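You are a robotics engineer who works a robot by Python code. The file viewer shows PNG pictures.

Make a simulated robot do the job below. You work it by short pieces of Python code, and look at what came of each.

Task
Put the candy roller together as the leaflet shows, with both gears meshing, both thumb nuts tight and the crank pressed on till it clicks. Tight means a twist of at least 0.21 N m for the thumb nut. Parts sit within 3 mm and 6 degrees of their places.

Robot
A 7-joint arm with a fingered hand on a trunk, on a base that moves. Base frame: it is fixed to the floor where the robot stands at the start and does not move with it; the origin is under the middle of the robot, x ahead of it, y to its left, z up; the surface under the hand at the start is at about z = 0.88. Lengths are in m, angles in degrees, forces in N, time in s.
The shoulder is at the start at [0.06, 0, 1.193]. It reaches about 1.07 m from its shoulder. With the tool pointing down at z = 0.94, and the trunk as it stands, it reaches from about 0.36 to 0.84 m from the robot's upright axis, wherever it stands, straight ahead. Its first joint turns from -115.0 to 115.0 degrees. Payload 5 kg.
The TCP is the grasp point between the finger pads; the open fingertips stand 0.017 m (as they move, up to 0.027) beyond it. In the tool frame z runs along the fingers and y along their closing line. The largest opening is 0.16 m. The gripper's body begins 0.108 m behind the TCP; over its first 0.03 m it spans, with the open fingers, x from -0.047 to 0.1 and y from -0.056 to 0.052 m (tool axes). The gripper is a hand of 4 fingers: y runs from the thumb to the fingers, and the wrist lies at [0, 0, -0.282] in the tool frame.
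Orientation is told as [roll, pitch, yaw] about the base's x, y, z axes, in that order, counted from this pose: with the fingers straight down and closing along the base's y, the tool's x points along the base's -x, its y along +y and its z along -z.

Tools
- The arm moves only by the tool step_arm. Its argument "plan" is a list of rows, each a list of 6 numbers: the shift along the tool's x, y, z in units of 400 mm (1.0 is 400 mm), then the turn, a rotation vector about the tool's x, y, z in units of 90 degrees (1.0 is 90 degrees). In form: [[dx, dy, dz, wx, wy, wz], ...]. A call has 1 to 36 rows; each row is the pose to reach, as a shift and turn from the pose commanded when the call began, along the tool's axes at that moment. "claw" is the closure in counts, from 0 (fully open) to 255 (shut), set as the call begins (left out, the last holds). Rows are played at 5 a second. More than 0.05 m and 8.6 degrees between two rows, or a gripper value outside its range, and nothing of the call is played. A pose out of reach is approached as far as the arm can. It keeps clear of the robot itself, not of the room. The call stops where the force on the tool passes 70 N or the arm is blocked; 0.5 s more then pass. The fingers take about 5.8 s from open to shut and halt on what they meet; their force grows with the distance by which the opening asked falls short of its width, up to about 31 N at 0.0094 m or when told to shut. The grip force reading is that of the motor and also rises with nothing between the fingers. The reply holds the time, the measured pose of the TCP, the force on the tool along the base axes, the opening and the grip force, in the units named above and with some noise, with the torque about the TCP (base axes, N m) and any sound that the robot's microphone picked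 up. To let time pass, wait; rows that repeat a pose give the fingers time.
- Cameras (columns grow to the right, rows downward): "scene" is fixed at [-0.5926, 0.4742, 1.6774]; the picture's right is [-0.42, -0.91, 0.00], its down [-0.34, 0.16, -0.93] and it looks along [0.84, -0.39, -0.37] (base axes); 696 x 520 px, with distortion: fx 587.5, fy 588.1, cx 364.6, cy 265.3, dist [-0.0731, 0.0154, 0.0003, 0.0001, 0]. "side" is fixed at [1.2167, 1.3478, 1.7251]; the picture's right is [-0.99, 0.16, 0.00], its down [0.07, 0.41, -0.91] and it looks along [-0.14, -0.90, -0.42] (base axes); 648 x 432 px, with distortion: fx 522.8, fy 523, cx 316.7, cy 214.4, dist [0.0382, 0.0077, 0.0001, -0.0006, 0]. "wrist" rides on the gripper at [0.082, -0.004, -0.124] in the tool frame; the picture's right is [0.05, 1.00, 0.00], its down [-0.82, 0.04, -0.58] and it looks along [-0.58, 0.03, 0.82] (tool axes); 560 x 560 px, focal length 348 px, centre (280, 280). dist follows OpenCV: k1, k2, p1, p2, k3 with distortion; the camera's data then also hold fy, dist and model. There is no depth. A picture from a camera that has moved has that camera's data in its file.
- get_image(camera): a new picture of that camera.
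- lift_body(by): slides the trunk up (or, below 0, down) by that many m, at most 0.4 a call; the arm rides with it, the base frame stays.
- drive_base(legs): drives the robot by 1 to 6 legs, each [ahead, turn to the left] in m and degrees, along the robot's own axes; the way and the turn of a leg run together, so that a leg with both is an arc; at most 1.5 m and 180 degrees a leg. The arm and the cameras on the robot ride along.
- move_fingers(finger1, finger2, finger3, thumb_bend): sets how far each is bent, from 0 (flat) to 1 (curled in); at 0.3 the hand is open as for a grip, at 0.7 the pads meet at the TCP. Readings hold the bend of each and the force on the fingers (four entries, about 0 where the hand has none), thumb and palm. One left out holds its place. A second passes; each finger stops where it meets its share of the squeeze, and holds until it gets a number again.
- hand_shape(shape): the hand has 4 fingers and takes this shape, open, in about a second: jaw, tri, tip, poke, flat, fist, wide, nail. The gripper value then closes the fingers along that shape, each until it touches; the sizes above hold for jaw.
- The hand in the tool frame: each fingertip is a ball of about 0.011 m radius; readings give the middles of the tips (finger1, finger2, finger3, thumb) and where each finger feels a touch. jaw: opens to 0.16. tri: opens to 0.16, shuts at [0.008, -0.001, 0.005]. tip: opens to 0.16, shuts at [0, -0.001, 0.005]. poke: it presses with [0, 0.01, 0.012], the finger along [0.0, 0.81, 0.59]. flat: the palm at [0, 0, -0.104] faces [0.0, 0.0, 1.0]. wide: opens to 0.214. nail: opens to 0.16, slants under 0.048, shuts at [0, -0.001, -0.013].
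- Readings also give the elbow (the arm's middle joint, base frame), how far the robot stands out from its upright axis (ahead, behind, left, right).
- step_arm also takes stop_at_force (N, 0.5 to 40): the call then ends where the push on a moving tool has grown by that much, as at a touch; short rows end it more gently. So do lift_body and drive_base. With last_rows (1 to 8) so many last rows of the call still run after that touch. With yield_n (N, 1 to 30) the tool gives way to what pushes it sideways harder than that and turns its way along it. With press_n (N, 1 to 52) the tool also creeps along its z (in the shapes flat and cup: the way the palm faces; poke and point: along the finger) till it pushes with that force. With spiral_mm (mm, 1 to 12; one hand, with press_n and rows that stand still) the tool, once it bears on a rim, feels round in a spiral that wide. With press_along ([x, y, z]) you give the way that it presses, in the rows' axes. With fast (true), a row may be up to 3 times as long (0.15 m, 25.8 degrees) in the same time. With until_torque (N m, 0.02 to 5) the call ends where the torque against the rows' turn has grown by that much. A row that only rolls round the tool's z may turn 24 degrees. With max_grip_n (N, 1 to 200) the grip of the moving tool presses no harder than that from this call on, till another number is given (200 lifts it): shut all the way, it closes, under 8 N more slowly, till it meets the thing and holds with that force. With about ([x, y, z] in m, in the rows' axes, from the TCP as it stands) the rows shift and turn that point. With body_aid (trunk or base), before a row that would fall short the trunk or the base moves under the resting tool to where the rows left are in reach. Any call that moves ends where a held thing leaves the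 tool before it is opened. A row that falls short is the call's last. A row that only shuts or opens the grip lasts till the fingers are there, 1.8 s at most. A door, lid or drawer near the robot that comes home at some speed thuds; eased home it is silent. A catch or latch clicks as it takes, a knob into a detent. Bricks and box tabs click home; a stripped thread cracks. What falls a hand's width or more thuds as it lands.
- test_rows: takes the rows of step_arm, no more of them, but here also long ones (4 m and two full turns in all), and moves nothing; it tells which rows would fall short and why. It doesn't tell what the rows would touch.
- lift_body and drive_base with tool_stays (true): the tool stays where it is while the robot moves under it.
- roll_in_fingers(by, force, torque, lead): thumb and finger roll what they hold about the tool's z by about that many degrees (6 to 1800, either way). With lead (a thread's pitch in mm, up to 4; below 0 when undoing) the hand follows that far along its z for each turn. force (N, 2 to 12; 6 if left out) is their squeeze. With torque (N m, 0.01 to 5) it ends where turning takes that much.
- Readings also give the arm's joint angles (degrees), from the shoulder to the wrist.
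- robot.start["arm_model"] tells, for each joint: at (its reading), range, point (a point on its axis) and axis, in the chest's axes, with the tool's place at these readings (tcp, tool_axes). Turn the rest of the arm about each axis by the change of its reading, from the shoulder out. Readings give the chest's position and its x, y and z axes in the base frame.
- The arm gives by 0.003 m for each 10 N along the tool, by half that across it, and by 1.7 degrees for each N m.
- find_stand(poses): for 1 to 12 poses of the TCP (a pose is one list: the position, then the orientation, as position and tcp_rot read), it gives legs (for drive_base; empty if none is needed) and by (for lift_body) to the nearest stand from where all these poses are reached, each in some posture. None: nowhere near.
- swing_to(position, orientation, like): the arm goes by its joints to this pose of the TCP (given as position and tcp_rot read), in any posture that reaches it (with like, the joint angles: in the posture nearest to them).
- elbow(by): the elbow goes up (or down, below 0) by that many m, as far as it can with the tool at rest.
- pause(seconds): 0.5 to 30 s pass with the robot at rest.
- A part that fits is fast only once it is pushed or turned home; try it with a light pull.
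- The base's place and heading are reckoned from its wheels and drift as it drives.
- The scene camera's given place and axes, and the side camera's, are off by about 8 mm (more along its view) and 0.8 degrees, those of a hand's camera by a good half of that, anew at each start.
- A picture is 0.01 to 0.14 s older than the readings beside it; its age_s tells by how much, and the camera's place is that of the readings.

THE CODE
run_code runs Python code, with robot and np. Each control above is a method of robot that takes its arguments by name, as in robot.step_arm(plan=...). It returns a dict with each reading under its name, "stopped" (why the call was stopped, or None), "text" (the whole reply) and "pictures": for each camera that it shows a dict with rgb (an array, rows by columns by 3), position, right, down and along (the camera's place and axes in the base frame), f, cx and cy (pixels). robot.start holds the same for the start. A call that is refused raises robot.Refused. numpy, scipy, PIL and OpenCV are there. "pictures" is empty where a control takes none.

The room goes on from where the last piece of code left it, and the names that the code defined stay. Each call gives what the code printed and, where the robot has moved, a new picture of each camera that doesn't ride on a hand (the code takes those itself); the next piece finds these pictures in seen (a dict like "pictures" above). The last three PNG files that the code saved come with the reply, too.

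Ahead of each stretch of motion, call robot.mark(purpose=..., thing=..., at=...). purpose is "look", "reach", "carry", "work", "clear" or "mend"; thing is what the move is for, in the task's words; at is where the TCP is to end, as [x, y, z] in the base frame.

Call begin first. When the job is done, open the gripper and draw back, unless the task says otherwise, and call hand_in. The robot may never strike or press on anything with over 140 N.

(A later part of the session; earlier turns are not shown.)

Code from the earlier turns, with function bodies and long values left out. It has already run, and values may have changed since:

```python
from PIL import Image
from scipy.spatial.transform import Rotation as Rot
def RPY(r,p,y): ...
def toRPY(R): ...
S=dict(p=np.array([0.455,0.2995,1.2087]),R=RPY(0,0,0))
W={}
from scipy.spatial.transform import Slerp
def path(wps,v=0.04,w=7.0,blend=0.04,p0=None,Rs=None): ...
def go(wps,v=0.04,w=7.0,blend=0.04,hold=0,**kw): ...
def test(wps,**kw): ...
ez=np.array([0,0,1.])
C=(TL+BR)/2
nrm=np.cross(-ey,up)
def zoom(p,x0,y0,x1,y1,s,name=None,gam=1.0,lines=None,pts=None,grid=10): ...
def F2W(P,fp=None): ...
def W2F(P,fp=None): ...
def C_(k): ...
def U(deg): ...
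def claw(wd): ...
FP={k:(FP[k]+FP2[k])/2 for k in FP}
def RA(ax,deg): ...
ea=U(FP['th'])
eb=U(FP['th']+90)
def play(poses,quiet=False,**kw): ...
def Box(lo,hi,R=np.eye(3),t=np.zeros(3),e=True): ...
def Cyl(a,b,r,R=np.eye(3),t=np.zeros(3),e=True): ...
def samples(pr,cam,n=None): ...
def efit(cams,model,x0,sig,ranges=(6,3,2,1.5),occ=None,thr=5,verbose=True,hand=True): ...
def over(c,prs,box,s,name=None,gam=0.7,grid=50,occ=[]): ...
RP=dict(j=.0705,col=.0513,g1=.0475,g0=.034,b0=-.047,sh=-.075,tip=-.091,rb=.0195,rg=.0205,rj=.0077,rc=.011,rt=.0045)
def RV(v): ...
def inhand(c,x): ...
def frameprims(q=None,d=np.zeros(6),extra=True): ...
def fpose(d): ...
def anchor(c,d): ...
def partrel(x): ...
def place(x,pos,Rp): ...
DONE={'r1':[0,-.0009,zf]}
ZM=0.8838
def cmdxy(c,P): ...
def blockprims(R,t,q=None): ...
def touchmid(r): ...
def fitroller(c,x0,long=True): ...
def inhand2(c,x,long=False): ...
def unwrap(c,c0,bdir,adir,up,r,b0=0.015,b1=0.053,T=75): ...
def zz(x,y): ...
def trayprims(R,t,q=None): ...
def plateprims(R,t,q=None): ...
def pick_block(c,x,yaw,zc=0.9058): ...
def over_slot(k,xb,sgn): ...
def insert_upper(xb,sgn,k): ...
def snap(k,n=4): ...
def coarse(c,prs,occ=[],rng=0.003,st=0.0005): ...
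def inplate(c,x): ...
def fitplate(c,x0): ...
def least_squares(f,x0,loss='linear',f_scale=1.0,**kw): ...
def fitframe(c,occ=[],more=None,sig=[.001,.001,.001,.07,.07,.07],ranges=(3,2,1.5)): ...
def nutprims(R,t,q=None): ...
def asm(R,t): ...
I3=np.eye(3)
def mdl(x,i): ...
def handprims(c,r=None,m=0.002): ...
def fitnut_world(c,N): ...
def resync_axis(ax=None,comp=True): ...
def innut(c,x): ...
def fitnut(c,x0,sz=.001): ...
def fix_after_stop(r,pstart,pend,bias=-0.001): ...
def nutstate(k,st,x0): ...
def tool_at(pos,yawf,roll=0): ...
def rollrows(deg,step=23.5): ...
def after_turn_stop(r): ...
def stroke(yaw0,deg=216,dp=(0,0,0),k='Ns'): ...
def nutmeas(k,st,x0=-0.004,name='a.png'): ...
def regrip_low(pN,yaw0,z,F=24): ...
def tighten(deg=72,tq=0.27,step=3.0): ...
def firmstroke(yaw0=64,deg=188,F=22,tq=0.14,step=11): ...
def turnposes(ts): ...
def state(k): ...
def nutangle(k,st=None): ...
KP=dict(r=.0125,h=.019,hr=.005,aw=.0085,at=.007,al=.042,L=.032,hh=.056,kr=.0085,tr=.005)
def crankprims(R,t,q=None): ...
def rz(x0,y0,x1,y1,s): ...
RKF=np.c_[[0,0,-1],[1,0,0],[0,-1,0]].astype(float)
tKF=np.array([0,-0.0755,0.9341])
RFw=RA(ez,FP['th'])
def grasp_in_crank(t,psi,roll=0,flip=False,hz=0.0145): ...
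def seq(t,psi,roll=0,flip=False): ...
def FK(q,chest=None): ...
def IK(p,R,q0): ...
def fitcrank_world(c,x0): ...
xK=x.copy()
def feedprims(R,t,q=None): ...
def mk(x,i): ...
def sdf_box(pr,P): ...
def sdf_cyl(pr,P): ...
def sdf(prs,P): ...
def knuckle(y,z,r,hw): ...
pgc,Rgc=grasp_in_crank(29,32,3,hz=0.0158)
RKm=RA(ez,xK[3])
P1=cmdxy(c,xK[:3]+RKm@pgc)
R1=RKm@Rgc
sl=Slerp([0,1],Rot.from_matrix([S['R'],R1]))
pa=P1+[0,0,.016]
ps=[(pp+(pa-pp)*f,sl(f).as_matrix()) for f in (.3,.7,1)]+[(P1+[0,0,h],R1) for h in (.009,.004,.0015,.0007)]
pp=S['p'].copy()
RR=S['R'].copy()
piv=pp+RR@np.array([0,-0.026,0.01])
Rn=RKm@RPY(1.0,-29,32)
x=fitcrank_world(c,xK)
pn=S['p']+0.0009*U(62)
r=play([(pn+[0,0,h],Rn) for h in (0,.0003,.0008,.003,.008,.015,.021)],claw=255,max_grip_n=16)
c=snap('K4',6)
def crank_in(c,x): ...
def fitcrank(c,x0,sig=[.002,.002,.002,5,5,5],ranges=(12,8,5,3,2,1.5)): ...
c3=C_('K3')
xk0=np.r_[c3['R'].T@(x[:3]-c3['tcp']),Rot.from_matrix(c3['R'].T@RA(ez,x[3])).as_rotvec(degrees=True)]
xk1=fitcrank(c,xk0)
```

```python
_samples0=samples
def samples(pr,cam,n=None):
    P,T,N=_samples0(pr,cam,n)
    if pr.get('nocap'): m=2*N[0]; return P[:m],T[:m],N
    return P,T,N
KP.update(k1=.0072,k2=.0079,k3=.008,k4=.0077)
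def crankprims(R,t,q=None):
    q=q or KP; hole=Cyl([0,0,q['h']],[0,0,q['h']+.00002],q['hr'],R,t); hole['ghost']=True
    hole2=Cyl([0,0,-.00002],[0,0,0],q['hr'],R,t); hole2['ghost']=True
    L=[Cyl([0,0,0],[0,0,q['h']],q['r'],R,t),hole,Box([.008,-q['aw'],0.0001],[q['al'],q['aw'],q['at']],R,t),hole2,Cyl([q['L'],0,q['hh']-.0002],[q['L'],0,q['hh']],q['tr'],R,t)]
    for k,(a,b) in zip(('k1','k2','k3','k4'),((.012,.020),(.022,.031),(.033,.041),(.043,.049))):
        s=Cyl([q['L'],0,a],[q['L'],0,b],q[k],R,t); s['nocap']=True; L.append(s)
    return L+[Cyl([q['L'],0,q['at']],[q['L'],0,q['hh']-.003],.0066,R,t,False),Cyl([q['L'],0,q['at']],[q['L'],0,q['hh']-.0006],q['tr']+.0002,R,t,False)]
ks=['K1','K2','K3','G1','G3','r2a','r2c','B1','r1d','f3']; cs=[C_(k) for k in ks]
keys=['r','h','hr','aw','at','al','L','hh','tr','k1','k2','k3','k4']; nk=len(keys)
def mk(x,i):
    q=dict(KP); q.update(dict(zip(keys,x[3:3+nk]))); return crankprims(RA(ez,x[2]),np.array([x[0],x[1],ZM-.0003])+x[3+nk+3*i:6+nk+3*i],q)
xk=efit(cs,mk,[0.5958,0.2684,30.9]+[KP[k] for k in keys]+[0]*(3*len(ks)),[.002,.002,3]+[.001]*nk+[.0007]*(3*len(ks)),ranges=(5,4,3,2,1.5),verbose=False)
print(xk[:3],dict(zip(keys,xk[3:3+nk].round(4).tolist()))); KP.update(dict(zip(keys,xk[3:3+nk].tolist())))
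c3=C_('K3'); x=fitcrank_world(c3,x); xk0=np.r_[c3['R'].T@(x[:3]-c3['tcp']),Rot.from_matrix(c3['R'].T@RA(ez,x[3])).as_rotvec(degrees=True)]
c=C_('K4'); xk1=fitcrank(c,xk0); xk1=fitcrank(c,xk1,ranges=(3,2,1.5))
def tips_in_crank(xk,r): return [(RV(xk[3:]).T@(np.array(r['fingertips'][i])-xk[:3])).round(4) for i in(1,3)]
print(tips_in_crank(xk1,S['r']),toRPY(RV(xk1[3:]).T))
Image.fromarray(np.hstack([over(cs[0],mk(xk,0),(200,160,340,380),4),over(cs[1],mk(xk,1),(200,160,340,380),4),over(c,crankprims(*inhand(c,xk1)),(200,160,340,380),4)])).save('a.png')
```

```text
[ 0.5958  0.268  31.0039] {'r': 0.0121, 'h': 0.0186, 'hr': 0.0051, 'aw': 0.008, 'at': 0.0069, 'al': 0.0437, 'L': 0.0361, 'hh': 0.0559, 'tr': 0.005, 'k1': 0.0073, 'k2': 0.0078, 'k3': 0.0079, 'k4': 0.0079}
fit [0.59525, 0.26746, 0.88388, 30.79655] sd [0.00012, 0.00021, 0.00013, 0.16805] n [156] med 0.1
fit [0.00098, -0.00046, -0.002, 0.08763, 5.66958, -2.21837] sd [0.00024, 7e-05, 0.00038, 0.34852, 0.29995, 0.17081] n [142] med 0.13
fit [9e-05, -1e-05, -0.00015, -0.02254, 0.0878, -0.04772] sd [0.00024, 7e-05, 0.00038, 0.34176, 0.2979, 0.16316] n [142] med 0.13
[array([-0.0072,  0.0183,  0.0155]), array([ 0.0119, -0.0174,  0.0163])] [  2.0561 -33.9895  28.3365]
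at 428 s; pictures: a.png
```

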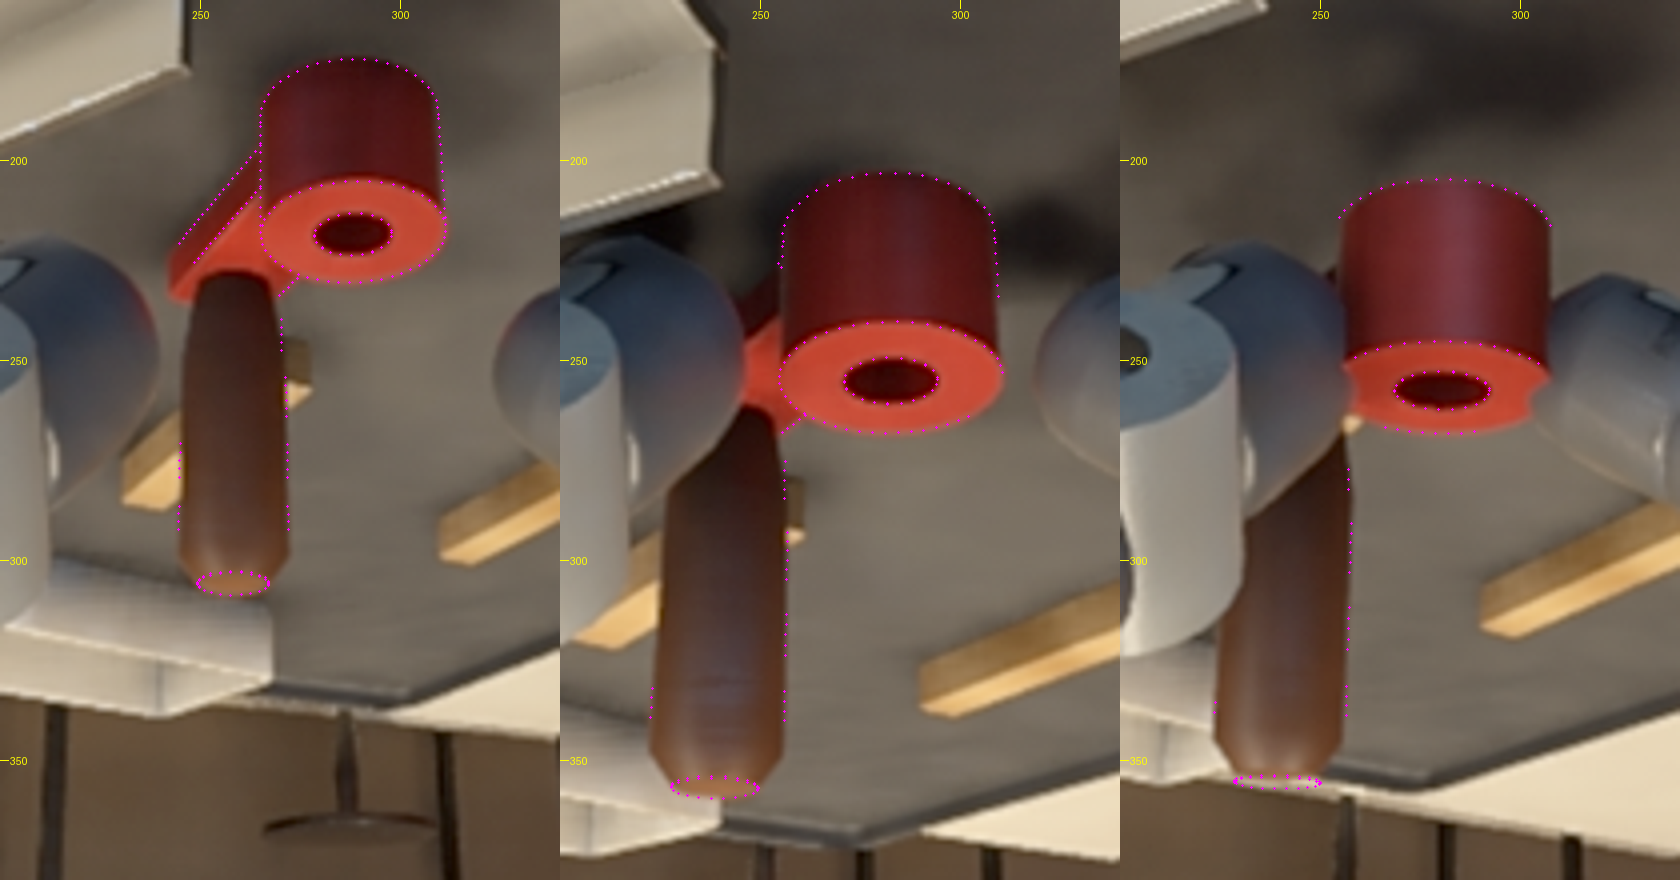

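```python
def cloud(prs):
    out=[]
    for p in prs:
        if p['k']=='b':
            g=np.array([[i,j,k] for i in np.linspace(-1,1,7) for j in np.linspace(-1,1,7) for k in(-1,0,1)]); out.append((g*p['h'])@p['R'].T+p['c'])
        else:
            ax=p['b']-p['a']; ax_=ax/np.linalg.norm(ax); u=np.cross(ax_,[.3,.5,.81]); u/=np.linalg.norm(u); v=np.cross(ax_,u)
            out.append(np.array([p['a']+s*ax+p['r']*(np.cos(t)*u+np.sin(t)*v) for s in np.linspace(0,1,5) for t in np.linspace(0,6.28,13)[:-1]]))
    return np.vstack(out)
def handcloud(r=None):
    return np.vstack([cloud(handprims(dict(R=I3,tcp=np.zeros(3)),r or S['r'],m=0)),cloud([Box([-.05,-.057,-.17],[.1,.055,-.105]),Cyl([0,0,-.17],[0,0,-.33],.06)])])
FW=frameprims(FP)+asm(*fpose(np.zeros(6)))
def leafdist(P):
    Q=W2F(P); d=(0.108+(Q[:,2]-0.88)*0.61-Q[:,0])*0.854; side=-0.054-Q[:,1]
    return np.where(side>0,np.hypot(np.maximum(d,0),side),d)
def clear(ps,pts):
    return np.array([[sdf(FW,p+pts@R.T).min(),(p+pts@R.T)[:,2].min()-0.884,leafdist(p+pts@R.T).min()] for p,R in ps]).round(3)
def crankpose(xk,off,roll=0):
    Rc=RFw@RA([0,1,0],roll)@RKF; Rn=Rc@RV(xk[3:]).T; return F2W(tKF+[0,-off,0])-Rn@xk[:3],Rn
Pp,Rp_=crankpose(xk1,0.023); sl=Slerp([0,1],Rot.from_matrix([S['R'],Rp_]))
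wps=[(S['p']+[0,-0.005,.035],sl(0.06).as_matrix()),(F2W([-0.07,0.14,1.05]),sl(0.42).as_matrix()),(F2W([-0.085,-0.08,1.05]),sl(0.85).as_matrix()),(Pp-0.012*eb+[0,0,.03]-0.02*ea,Rp_),(Pp,Rp_)]
ps=path(wps,v=0.03,w=6,blend=0.025); print(len(ps),test(wps,v=0.03,w=6,blend=0.025))
print(np.c_[clear(ps,handcloud()),clear(ps,cloud(crankprims(RV(xk1[3:]),xk1[:3])))]); print(W2F(C),nrm)
```

```text
24 every row is in reach
fingertips at the last pose, as now bent (base frame): [[0.821, -0.046, 1.003], [0.778, -0.087, 0.942], [0.858, -0.064, 0.96], [0.748, -0.105, 0.923]]
[[0.09  0.026 0.058 0.201 0.031 0.039]
 [0.09  0.053 0.074 0.193 0.05  0.055]
 [0.086 0.066 0.094 0.175 0.062 0.074]
 [0.077 0.077 0.114 0.149 0.071 0.094]
 [0.057 0.087 0.134 0.124 0.081 0.113]
 [0.04  0.098 0.154 0.1   0.091 0.133]
 [0.027 0.11  0.175 0.079 0.101 0.153]
 [0.029 0.121 0.195 0.06  0.111 0.173]
 [0.042 0.13  0.212 0.042 0.119 0.19 ]
 [0.041 0.133 0.214 0.023 0.121 0.197]
 [0.037 0.132 0.209 0.014 0.119 0.2  ]
 [0.039 0.132 0.204 0.016 0.118 0.202]
 [0.039 0.132 0.2   0.018 0.117 0.205]
 [0.04  0.132 0.196 0.02  0.117 0.208]
 [0.041 0.133 0.191 0.018 0.117 0.211]
 [0.041 0.133 0.187 0.023 0.117 0.214]
 [0.031 0.134 0.183 0.034 0.117 0.217]
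 [0.022 0.126 0.17  0.035 0.11  0.21 ]
 [0.013 0.108 0.148 0.023 0.091 0.19 ]
 [0.016 0.087 0.127 0.02  0.07  0.168]
 [0.027 0.067 0.113 0.021 0.05  0.148]
 [0.025 0.045 0.099 0.014 0.028 0.126]
 [0.015 0.029 0.086 0.01  0.013 0.109]
 [0.012 0.023 0.08  0.007 0.006 0.101]]
[ 0.1749 -0.2589  1.0142] [-0.7349 -0.4243  0.529 ]
at 428 s; pictures: scene, side
```

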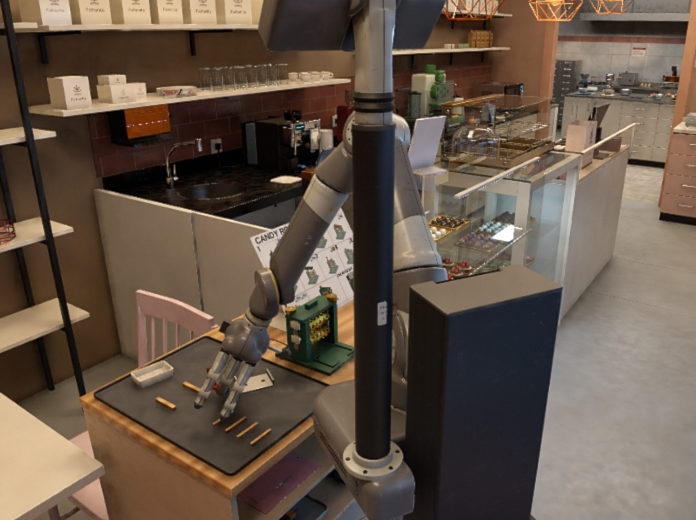

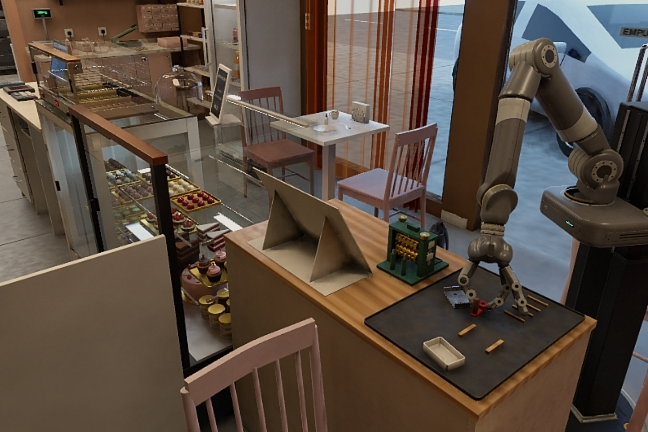

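```python
def leafdist(P):
    Q=W2F(P); d=np.minimum((0.108+(Q[:,2]-0.88)*0.61-Q[:,0])*0.854,(P-C)@nrm); side=Q[:,1]+0.054
    return np.where(side>0,np.hypot(np.maximum(d,0),side),d)
Pp,Rp_=crankpose(xk1,0.026); Pp=Pp+[0,0,0.002]
wps=[(S['p']+[0,-0.005,.035],sl(0.06).as_matrix()),(F2W([-0.085,0.14,1.055]),sl(0.42).as_matrix()),(F2W([-0.10,-0.095,1.06]),sl(0.85).as_matrix()),(Pp-0.018*eb+[0,0,.035]-0.025*ea,Rp_),(Pp,Rp_)]
ps=path(wps,v=0.03,w=6,blend=0.025); print(len(ps),test(wps,v=0.03,w=6,blend=0.025))
ps2=ps+[crankpose(xk1,0.0)]
print(np.c_[clear(ps2,handcloud()),clear(ps2,cloud(crankprims(RV(xk1[3:]),xk1[:3])))])
q=np.array(S['r']['joint angles'])
for p_,R_ in ps2:
    q2,e=IK(p_,R_,q); print(q2.round(0),np.abs(q2-q).max().round(0)); q=q2
```

```text
25 every row is in reach
fingertips at the last pose, as now bent (base frame): [[0.822, -0.048, 1.005], [0.78, -0.089, 0.944], [0.86, -0.066, 0.962], [0.749, -0.108, 0.925]]
[[ 0.09   0.026  0.272  0.201  0.031  0.331]
 [ 0.09   0.053  0.27   0.193  0.05   0.325]
 [ 0.087  0.066  0.264  0.176  0.062  0.312]
 [ 0.078  0.077  0.254  0.151  0.072  0.299]
 [ 0.059  0.088  0.249  0.126  0.082  0.287]
 [ 0.043  0.1    0.248  0.103  0.092  0.277]
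 [ 0.032  0.112  0.252  0.084  0.103  0.27 ]
 [ 0.038  0.123  0.259  0.065  0.114  0.267]
 [ 0.055  0.134  0.267  0.049  0.123  0.265]
 [ 0.057  0.138  0.268  0.036  0.126  0.256]
 [ 0.053  0.138  0.264  0.029  0.126  0.242]
 [ 0.054  0.139  0.259  0.031  0.125  0.231]
 [ 0.055  0.139  0.253  0.034  0.125  0.224]
 [ 0.056  0.14   0.236  0.036  0.125  0.22 ]
 [ 0.057  0.141  0.218  0.031  0.125  0.219]
 [ 0.054  0.142  0.204  0.036  0.126  0.222]
 [ 0.048  0.143  0.195  0.048  0.127  0.224]
 [ 0.045  0.14   0.185  0.053  0.124  0.222]
 [ 0.035  0.126  0.163  0.046  0.11   0.205]
 [ 0.028  0.106  0.133  0.036  0.09   0.179]
 [ 0.032  0.087  0.103  0.035  0.07   0.154]
 [ 0.038  0.067  0.074  0.03   0.05   0.129]
 [ 0.029  0.045  0.047  0.02   0.029  0.104]
 [ 0.018  0.031  0.031  0.013  0.014  0.088]
 [ 0.014  0.025  0.024  0.01   0.008  0.081]
 [-0.001  0.023  0.024 -0.     0.006  0.081]]
[  15.   33.   40.  129.   10.    7. -148.] 4.0
[  19.   30.   42.  128.   11.   14. -148.] 7.0
[  24.   28.   44.  128.   12.   21. -149.] 7.0
[  28.   26.   44.  127.   13.   28. -150.] 7.0
[  32.   25.   44.  127.   13.   35. -151.] 7.0
[  36.   23.   44.  126.   12.   43. -152.] 7.0
[  39.   22.   42.  125.   11.   50. -152.] 7.0
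[  41.   21.   41.  123.    9.   57. -152.] 7.0
[  43.   21.   39.  121.    7.   64. -152.] 7.0
[  44.   24.   37.  118.    4.   70. -150.] 6.0
[  44.   27.   34.  113.    1.   75. -147.] 5.0
[  44.   31.   32.  108.   -2.   80. -145.] 5.0
[  44.   34.   30.  103.   -5.   86. -143.] 6.0
[  44.   38.   28.   98.   -7.   92. -141.] 6.0
[  44.   41.   26.   92.  -10.   98. -139.] 6.0
[  44.   45.   25.   86.  -12.  104. -137.] 6.0
[  44.   49.   24.   80.  -15.  110. -135.] 6.0
[  44.   53.   22.   73.  -17.  116. -133.] 7.0
[  42.   58.   21.   67.  -18.  119. -131.] 6.0
[  41.   63.   20.   61.  -18.  122. -128.] 6.0
[  39.   68.   19.   54.  -18.  125. -125.] 7.0
[  37.   74.   19.   46.  -18.  128. -122.] 8.0
[  35.   78.   19.   41.  -18.  128. -120.] 5.0
[  34.   79.   19.   41.  -16.  126. -119.] 2.0
[  33.   80.   19.   40.  -16.  126. -119.] 1.0
[  34.   75.   19.   51.  -10.  117. -116.] 11.0
at 428 s; pictures: scene, side
```

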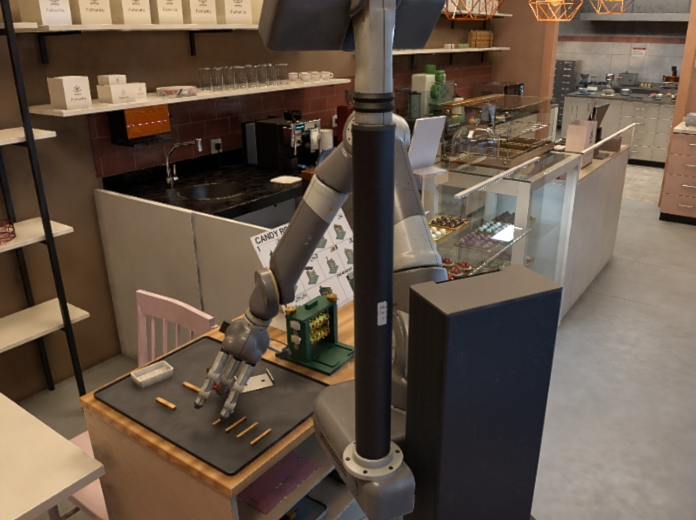

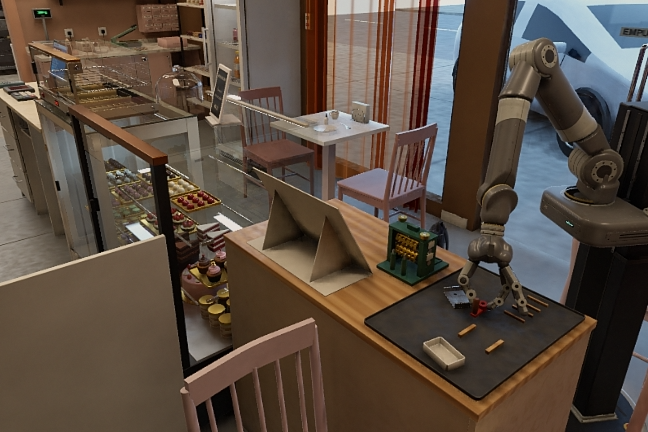

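```python
wps[-2]=(Pp-0.022*eb+[0,0,.05]-0.03*ea,Rp_); wps[-1]=(Pp-0.006*eb+[0,0,.006],Rp_)
r=go(wps,v=0.03,w=6,blend=0.025,max_grip_n=21)
c=snap('K5',6); xk2=fitcrank(c,xk1); xk2=fitcrank(c,xk2,ranges=(3,2,1.5)); print(tips_in_crank(xk2,r),toRPY(RV(xk2[3:]).T))
occ=crankprims(*inhand(c,xk2)); d=fitframe(c,occ,more=asm,sig=[.002,.002,.002,.3,.3,.3]); anchor(c,d)
pf,Rf_=partrel(xk2); print(pf,Rot.from_matrix(Rf_@RKF.T).as_rotvec(degrees=True))
_=over(c,frameprims(FP,d)+asm(*fpose(d))+occ,(60,0,500,440),2.4,'a.png')
```

```text
t 433.5 stop None | cmd [ 0.7729 -0.1038  0.9428] cam-cmd [-3.  -1.7  0.8] read-cmd [-3.7 -2.2  0.4] [ 45.1  47.  -24.8] F [0.2, 0.8, -1.3] T [0.01, -0.04, -0.02] w 0.0192 gf 20.5 [0.0, 17.7, 0.0, 0.1, 17.9, 0.1] J [34, 79, 18, 41, -15, 126, -118]
   >> ['touch: [-, [0.0007, 0.0099, 0.0052], -, [-0.001, -0.0123, 0.0042]]']
fit [0.00028, 0.00011, -0.00074, -0.05887, 0.03402, -0.55559] sd [0.00024, 7e-05, 0.00038, 0.33979, 0.27861, 0.14742] n [138] med 0.07
fit [2e-05, -0.0, -3e-05, 4e-05, 0.02309, -0.01722] sd [0.00024, 7e-05, 0.00038, 0.34757, 0.2783, 0.14706] n [139] med 0.07
[array([-0.0064,  0.0186,  0.0151]), array([ 0.0125, -0.0176,  0.017 ])] [  2.3849 -34.0244  27.6434]
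fit [-0.00088, 0.00228, -8e-05, -0.62211, -0.03926, -0.02799] sd [5e-05, 0.00012, 9e-05, 0.05507, 0.02529, 0.03825] n [786] med 0.19
[-0.0039 -0.1097  0.9423] [ 0.2388 -0.1843 -0.7374]
at 433 s; pictures: scene, side, a.png
```

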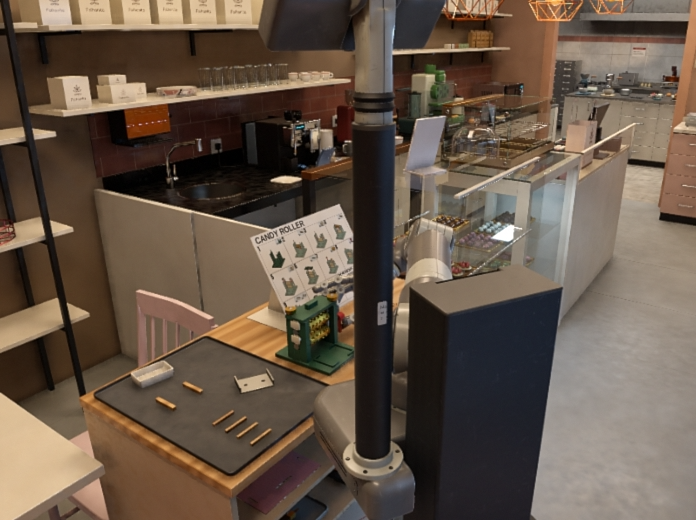

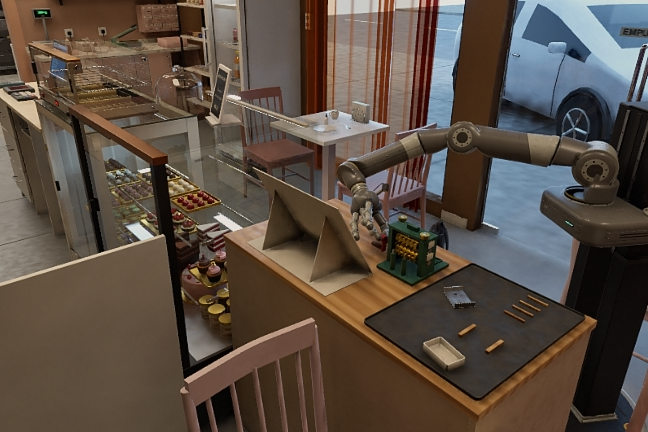

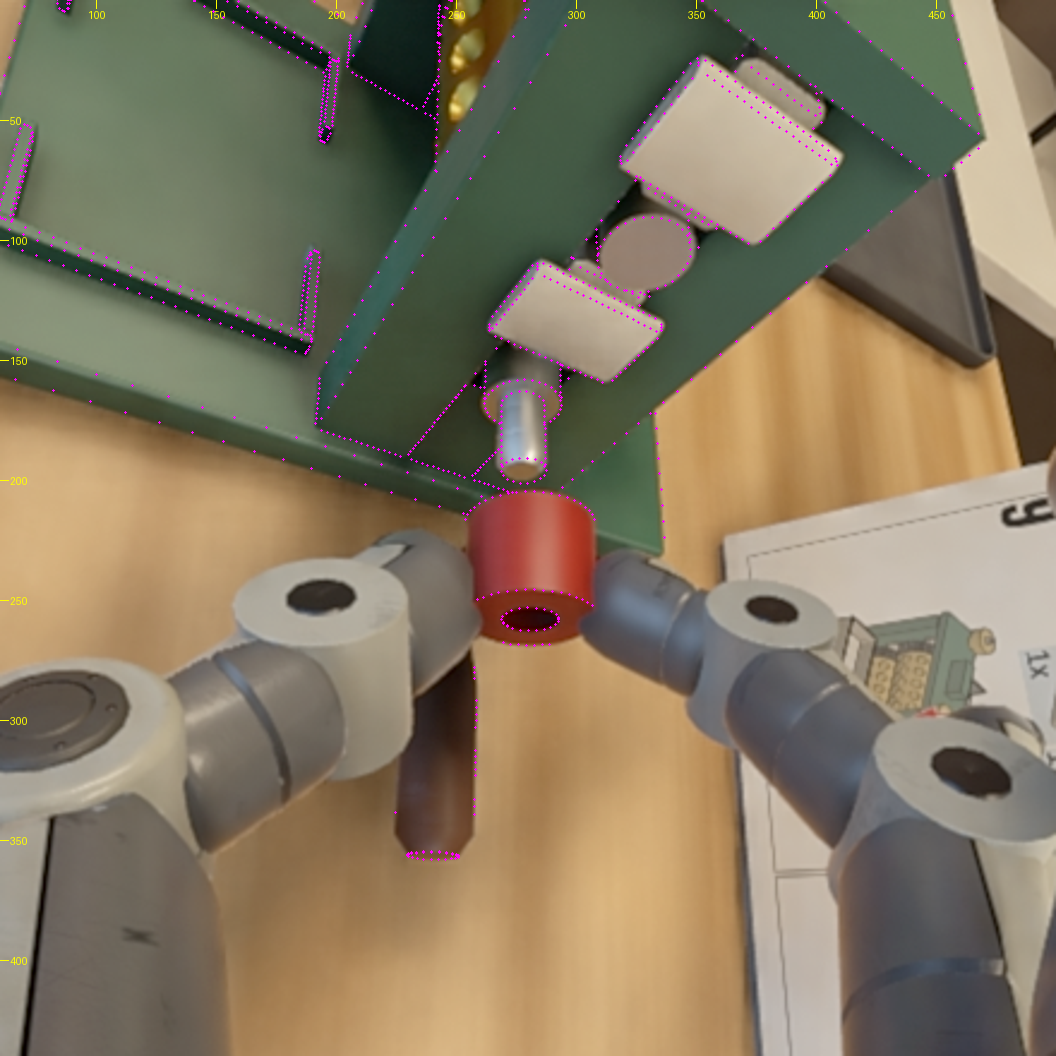

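```python
def hubwidth(k,rows):
    im=C_(k)['rgb'].astype(float); red=(im[...,0]-im[...,1])/(im.sum(-1)+30); out=[]
    for v in rows:
        s=red[v]; inn=np.median(s[270:295]); 
        def edge(a,b,sg):
            seg=s[a:b]; lo_,hi_=(seg[:3].mean(),seg[-3:].mean()); f=np.clip((seg-lo_)/(hi_-lo_),0,1); return b-f.sum()
        out.append((edge(249,261,1),edge(302,314,-1)))
    out=np.array(out); return out.mean(0).round(2),(out[:,1]-out[:,0]).round(2)
for k in('K2','K3','K4','K5'): print(k,hubwidth(k,range(220,229,2)))
def hubonly(c,xk_):
    R_0=RV(xk_[3:]); piv=np.array([0,0,.016]); t0=xk_[:3]+R_0@piv
    def conv(y): R=RV(y[3:6])@R_0; return np.r_[t0+y[:3]-R@piv,Rot.from_matrix(R).as_rotvec(degrees=True)]
    ft=c['raw']['r']['fingertips']; occ=[Cyl(np.array(ft[1])+[0,0,-.02],np.array(ft[1])+[0,0,.006],.0115,c['R'],c['tcp'],False),Cyl(np.array(ft[3])+[0,0,-.02],np.array(ft[3])+[0,0,.007],.0135,c['R'],c['tcp'],False)]
    y=efit([c],lambda y,i:crankprims(*inhand(c,conv(y)))[:2],np.zeros(6),[.003,.003,.003,3,3,3],ranges=(3,2,1.5),hand=False,occ=lambda i:occ); return conv(y)
for k,xx in(('K3',xk0),('K4',xk1),('K5',xk2)):
    xh=hubonly(C_(k),xx); print(k,tips_in_crank(xh,W[k]['r']),toRPY(RV(xh[3:]).T),'base centre in tool',xh[:3],xx[:3])
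c=C_('K5'); Rf,tf=fpose(d)
def shaft(x,i): return [Cyl([x[0],x[1],x[2]],[x[0],-0.066,x[2]],.008,Rf,tf),Cyl([x[0],x[3],x[2]],[x[0],x[1],x[2]],x[4],Rf,tf),Cyl([x[0],x[5],x[2]],[x[0],x[5]+.0001,x[2]],x[6],Rf,tf)]
xs=efit([c],shaft,[0,-0.0755,0.9341,-0.089,.0045,-0.0915,.003],[.001,.001,.0003,.001,.0005,.001,.001],ranges=(3,2,1.5),occ=lambda i:blockprims(Rf,tf+Rf@np.array(DONE['br'])))
Image.fromarray(np.hstack([over(c,shaft(xs,0)+crankprims(*inhand(c,xh))[:2],(240,140,320,280),7),zoom(c,240,140,320,280,7,gam=.7)])).save('a.png')
```

```text
K2 (array([255.86, 308.42]), array([52.15, 52.37, 52.47, 52.63, 53.19]))
K3 (array([256.03, 308.32]), array([52.  , 52.07, 52.4 , 52.47, 52.51]))
K4 (array([255.49, 306.95]), array([51.25, 51.19, 51.34, 51.52, 52.  ]))
K5 (array([255.3 , 307.76]), array([51.94, 52.1 , 52.36, 52.54, 53.37]))
fit [0.00051, -5e-05, -0.00091, 0.08712, -0.03772, -0.05999] sd [0.00028, 6e-05, 0.00048, 1.4555, 0.33272, 2.64616] n [113] med 0.06
K3 [array([-0.0093,  0.0191,  0.0153]), array([ 0.012 , -0.0199,  0.016 ])] [  0.6599 -28.2458  31.0684] base centre in tool [ 0.0089 -0.0008  0.0186] [ 0.0084 -0.0008  0.0195]
fit [-0.00078, 8e-05, 0.00137, -0.29604, 0.22405, 0.21428] sd [0.00032, 7e-05, 0.00053, 1.71356, 0.3298, 2.49297] n [101] med 0.09
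K4 [array([-0.0083,  0.0175,  0.0161]), array([ 0.0107, -0.0182,  0.0171])] [  1.6199 -34.2203  28.5865] base centre in tool [ 0.0101 -0.0014  0.0178] [ 0.0108 -0.0016  0.0165]
fit [6e-05, -4e-05, -0.00013, 0.30655, -0.16702, -0.23494] sd [0.00027, 7e-05, 0.00046, 1.71276, 0.34215, 2.4994] n [102] med 0.08
K5 [array([-0.0063,  0.0187,  0.0152]), array([ 0.0126, -0.0175,  0.0168])] [  2.8442 -33.8468  27.3697] base centre in tool [ 0.0112 -0.0017  0.0156] [ 0.0111 -0.0015  0.0157]
fit [-0.00046, -0.07546, 0.93412, -0.08986, 0.00508, -0.09185, 0.00336] sd [0.00014, 0.00023, 0.00021, 0.00026, 8e-05, 0.00019, 0.0001] n [103] med 0.14
at 433 s; pictures: a.png
```

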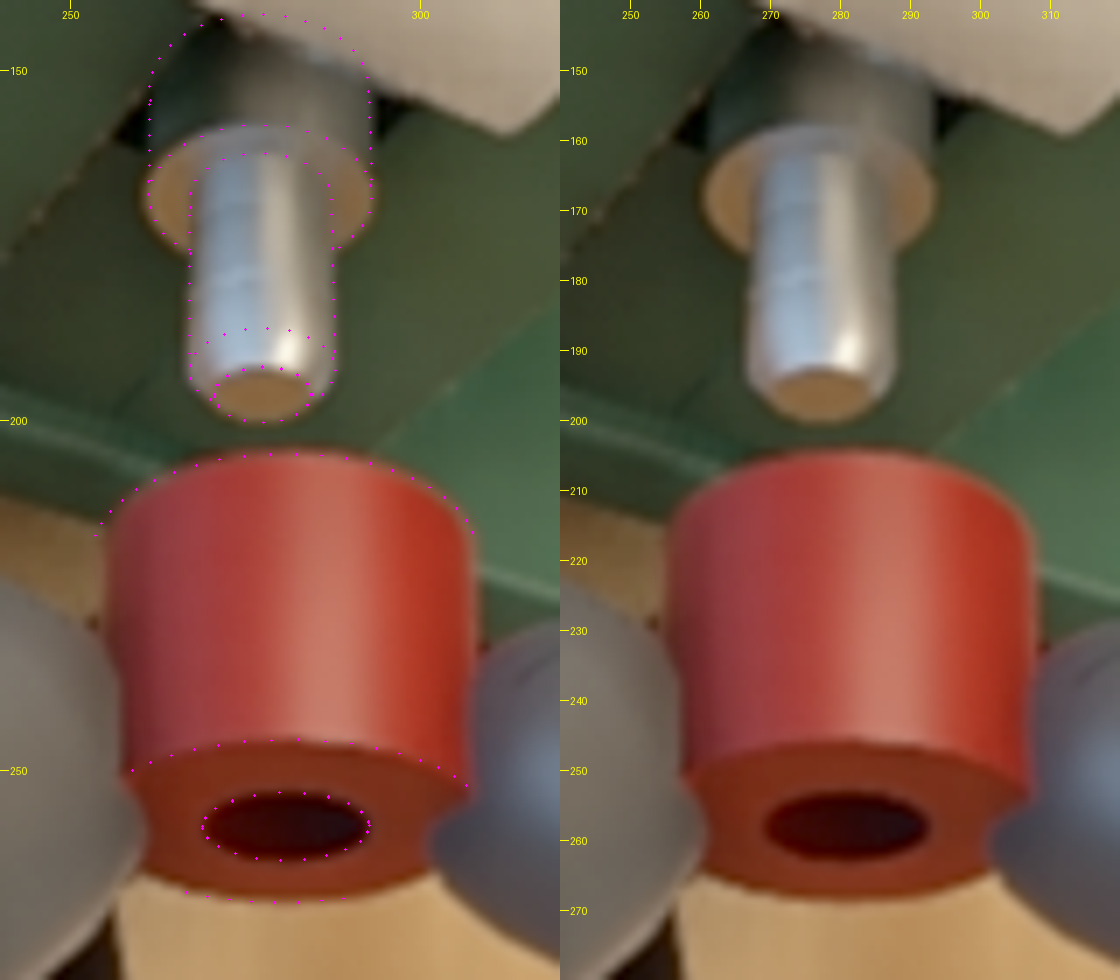

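```python
RP.update(rt=0.005,tip=-0.0912)
camt=c['R'].T@(c['position']-c['tcp']); rayt=(np.array([0.004,0,.01])-camt); rayt/=np.linalg.norm(rayt)
xu=xk2.copy(); xu[:3]+=0.0018*rayt
ax0=np.array([-0.0004,0,0.9341])
def at_b(b,dx=np.zeros(3)): return place(xu,ax0+[0,b,0]+dx,RKF)
pA=at_b(-0.096); pp=S['p'].copy()
r=play([(pp+(pA[0]-pp)*.6-0.001*eb,pA[1]),pA])
def look(k,x0=None):
    c=snap(k,6); xx=fitcrank(c,xk2 if x0 is None else x0,ranges=(6,4,3,2,1.5)); occ=crankprims(*inhand(c,xx)); dd=fitframe(c,occ,more=asm,sig=[.002,.002,.002,.3,.3,.3]); anchor(c,dd)
    x_=xx.copy(); x_[:3]+=0.0018*rayt; pf,Rf_=partrel(x_); print('hub base in frame',pf,'rot err',Rot.from_matrix(Rf_@RKF.T).as_rotvec(degrees=True),'hand in crank',toRPY(RV(xx[3:]).T),tips_in_crank(x_,S['r']))
    Image.fromarray(np.hstack([over(c,frameprims(FP,dd)+asm(*fpose(dd))+occ,(190,130,370,380),3.5),zoom(c,190,130,370,380,3.5,gam=.7)])).save('a.png'); return c,dd,xx
c,d,xx=look('K6')
```

```text
t 434.1 stop None | cmd [ 0.7685 -0.0913  0.9361] cam-cmd [-3.2 -3.1  0.9] read-cmd [-3.8 -2.1  1.9] [ 44.3  47.1 -24.6] F [-0.1, 0.3, -0.9] T [-0.02, -0.02, -0.04] w 0.0192 gf 20.8 [0.1, 17.7, 0.0, 0.0, 18.1, 0.1] J [34, 78, 18, 44, -14, 123, -117]
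   >> ['touch: [-, [0.0017, 0.0101, 0.0049], -, [-0.0015, -0.0116, 0.004]]']
fit [-0.0003, 4e-05, 0.00043, 0.0408, -0.1842, 0.06646] sd [0.00022, 7e-05, 0.00036, 0.33804, 0.27211, 0.14511] n [139] med 0.06
fit [-0.00081, 0.00232, 0.00016, -0.55409, 0.02402, 0.05975] sd [5e-05, 0.00011, 8e-05, 0.05204, 0.0242, 0.03544] n [777] med 0.2
hub base in frame [-0.0008 -0.0963  0.9345] rot err [-0.2597  0.3747 -0.1351] hand in crank [  2.3758 -33.8431  27.7326] [array([-0.0081,  0.0174,  0.0161]), array([ 0.0108, -0.0187,  0.018 ])]
at 434 s; pictures: scene, side, a.png
```

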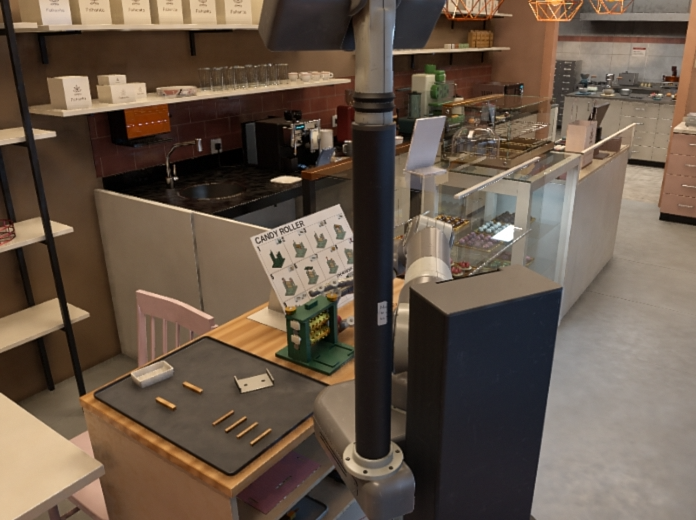

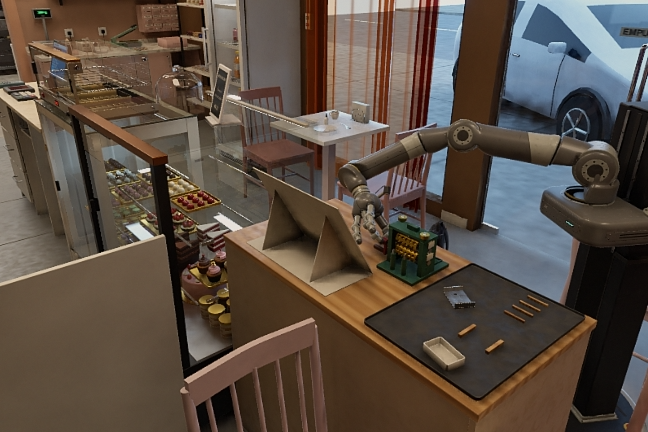

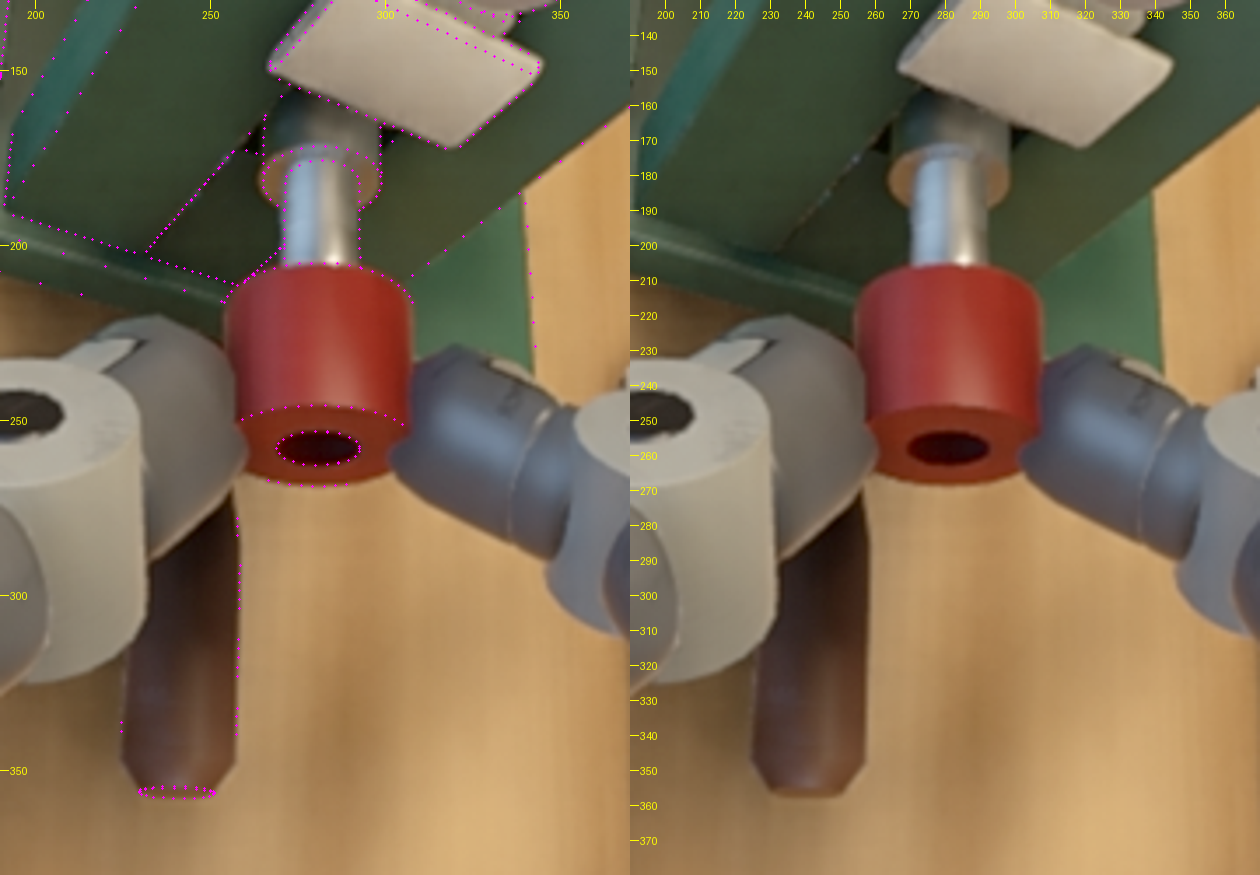

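```python
robot.mark(purpose='work',thing='crank',at=at_b(-0.0755)[0].tolist())
ps=[at_b(b) for b in (-0.094,-0.092,-0.090,-0.088,-0.0855,-0.083)]
r=play(ps,stop_at_force=5); fix_after_stop(r,ps[0][0],ps[-1][0]); print('F frame',RFw.T@np.array(r['ft_force']))
c,d,xx=look('K7')
```

```text
t 435.6 stop None | cmd [ 0.7621 -0.0795  0.9352] cam-cmd [-1.1 -3.6  0.6] read-cmd [-2.1 -2.8  1.8] [ 45.   46.6 -23.9] F [-0.8, -0.3, 0.4] T [-0.04, -0.01, 0.0] w 0.0192 gf 21.3 [0.0, 17.9, 0.0, 0.0, 18.4, 0.0] J [34, 76, 18, 49, -11, 118, -116]
   >> ['touch: [-, [0.0007, 0.0098, 0.0052], -, [-0.0016, -0.0118, 0.0045]]']
F frame [-0.8381  0.1659  0.4   ]
fit [-0.00015, 5e-05, 4e-05, -0.24224, 2.08757, 0.19421] sd [0.00023, 7e-05, 0.00038, 0.35194, 0.287, 0.15261] n [140] med 0.08
fit [0.0002, 0.00214, 0.00037, -0.44501, 0.06475, 0.30524] sd [4e-05, 0.0001, 7e-05, 0.04635, 0.02556, 0.03124] n [756] med 0.19
hub base in frame [-0.0003 -0.0841  0.9343] rot err [ 1.5983 -0.4457  0.6047] hand in crank [  2.0632 -36.1179  27.7815] [array([-0.0078,  0.0176,  0.0158]), array([ 0.011 , -0.0186,  0.0179])]
at 436 s; pictures: scene, side, a.png
```

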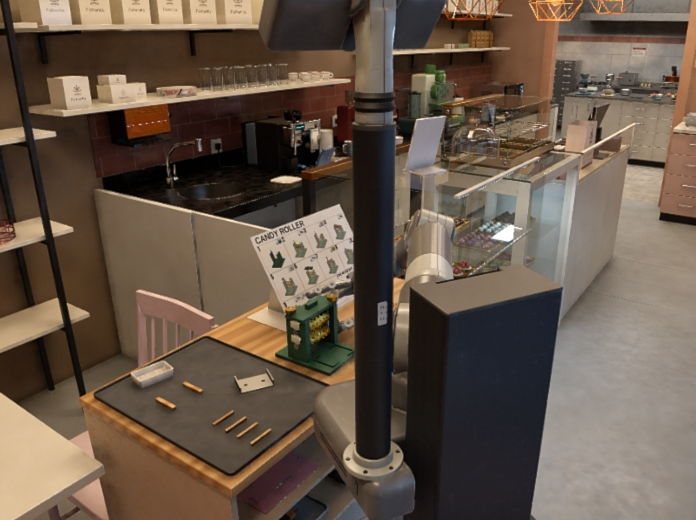

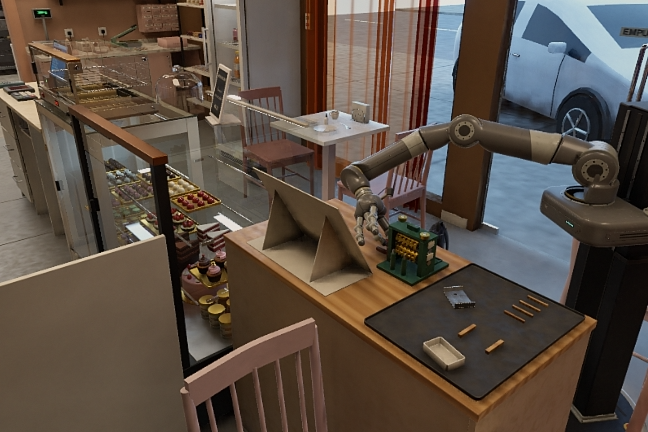

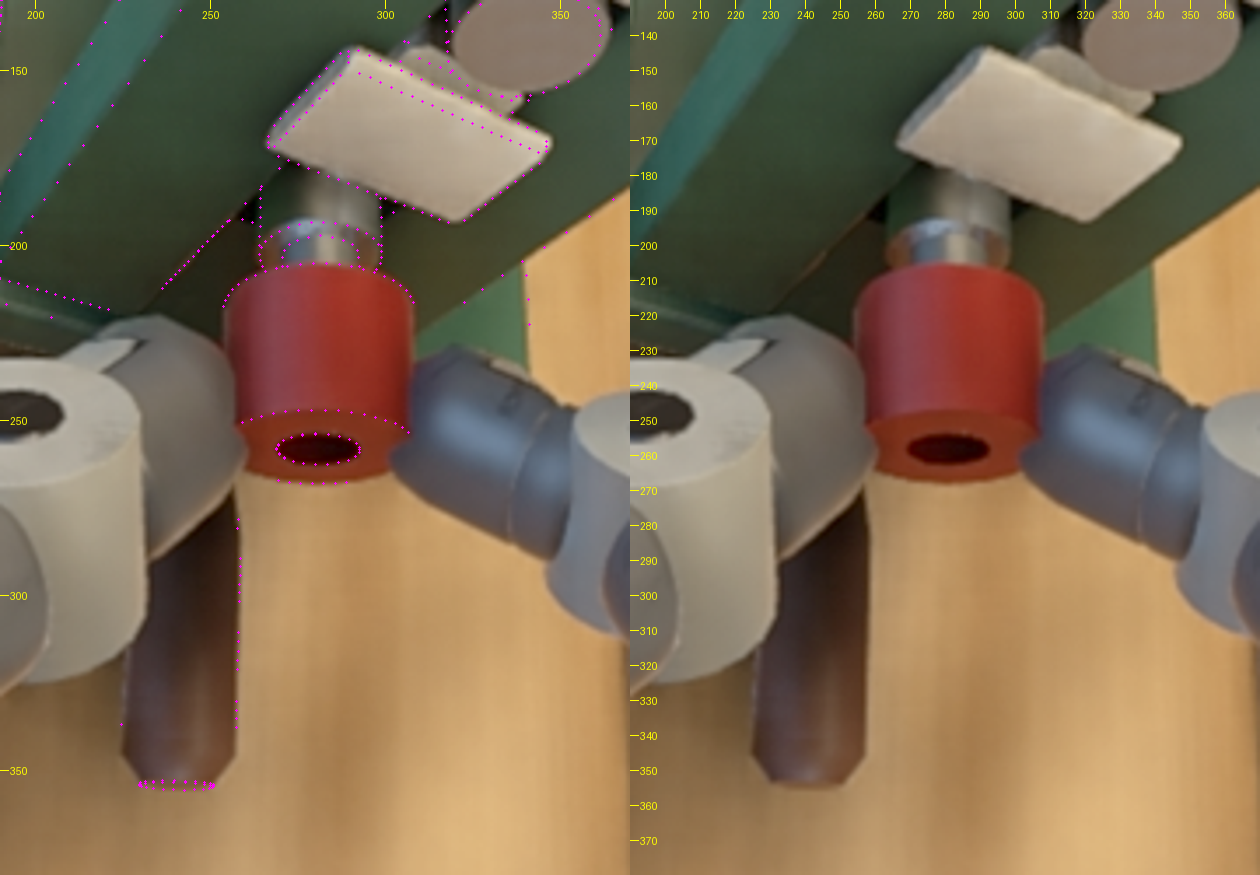

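```python
up=np.array([-0.0002,0,0.0004])
ps=[at_b(b,up) for b in (-0.0815,-0.079,-0.077,-0.0755,-0.074,-0.0725,-0.071,-0.0695)]
r=play(ps,stop_at_force=13,max_grip_n=28); fix_after_stop(r,ps[0][0],ps[-1][0]); print('F frame',RFw.T@np.array(r['ft_force'])); print(r['text'])
c,d,xx=look('K8',xx)
```

```text
t 437.5 stop None | cmd [ 0.7542 -0.0673  0.9357] cam-cmd [-1.4 -8.4  0.8] read-cmd [-0.7 -8.3  0.9] [ 45.2  47.  -24.1] F [6.2, -8.4, -2.0] T [0.0, 0.02, 0.02] w 0.0192 gf 27.9 [0.1, 26.4, 0.0, 0.0, 25.9, 0.1] J [33, 74, 16, 53, -8, 116, -116]
   >> ['touch: [-, [0.0011, 0.0104, 0.0049], -, [-0.0015, -0.0118, 0.0042]]', 'heard: snap']
F frame [  0.8515 -10.4055  -2.    ]
time_s: 437.5
position: [0.7535, -0.0756, 0.9366]
tcp_rot: [45.1, 47.0, -23.9]
ft_force: [6.2, -8.4, -2.0]
ft_torque: [0.0, 0.02, 0.02]
grip_width: 0.0192
finger_force: 27.9
shape: tip
bend: [0.26, 0.67, 0.27, 0.65]
finger forces: [0.1, 26.4, 0.0, 0.0, 25.9, 0.1]
fingertips: [[0.0296, 0.0955, 0.0048], [-0.0002, 0.0173, 0.0048], [-0.0302, 0.0954, 0.0034], [0.0004, -0.0212, 0.0034]]
touch: [-, [0.0011, 0.0104, 0.0049], -, [-0.0015, -0.0118, 0.0042]]
joint angles: [33.4, 73.8, 16.5, 53.1, -8.0, 116.0, -116.3]
elbow: [0.4801, -0.2048, 1.2668]
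joints allow a turn about the tool's z of: [330.0, -80.0]
trunk travel left (down, up): [-0.803, 0.187]
robot x, y, heading: [0.0929, -0.0023, 0.1]
stands out: [0.773, 0.302, 0.345, 0.385]
chest position: [0.0949, -0.0005, 1.1938]
chest axes: [[1.0, 0.0002, -0.0008], [-0.0002, 1.0, 0.0008], [0.0008, -0.0008, 1.0]]
heard: snap
fit [-0.00012, 0.00022, -0.00105, 0.17259, -0.17838, -0.70688] sd [0.00024, 8e-05, 0.00042, 0.35914, 0.3382, 0.1633] n [130] med 0.12
fit [-0.00173, 0.00105, 0.00058, -0.23603, -0.11971, 0.14893] sd [4e-05, 9e-05, 6e-05, 0.03898, 0.0208, 0.02921] n [755] med 0.22
hub base in frame [-0.0008 -0.0753  0.9349] rot err [ 1.4738 -0.4983  0.914 ] hand in crank [  2.7438 -35.9101  26.9176] [array([-0.0068,  0.0168,  0.016 ]), array([ 0.0104, -0.0177,  0.0153])]
at 438 s; pictures: scene, side, a.png
```

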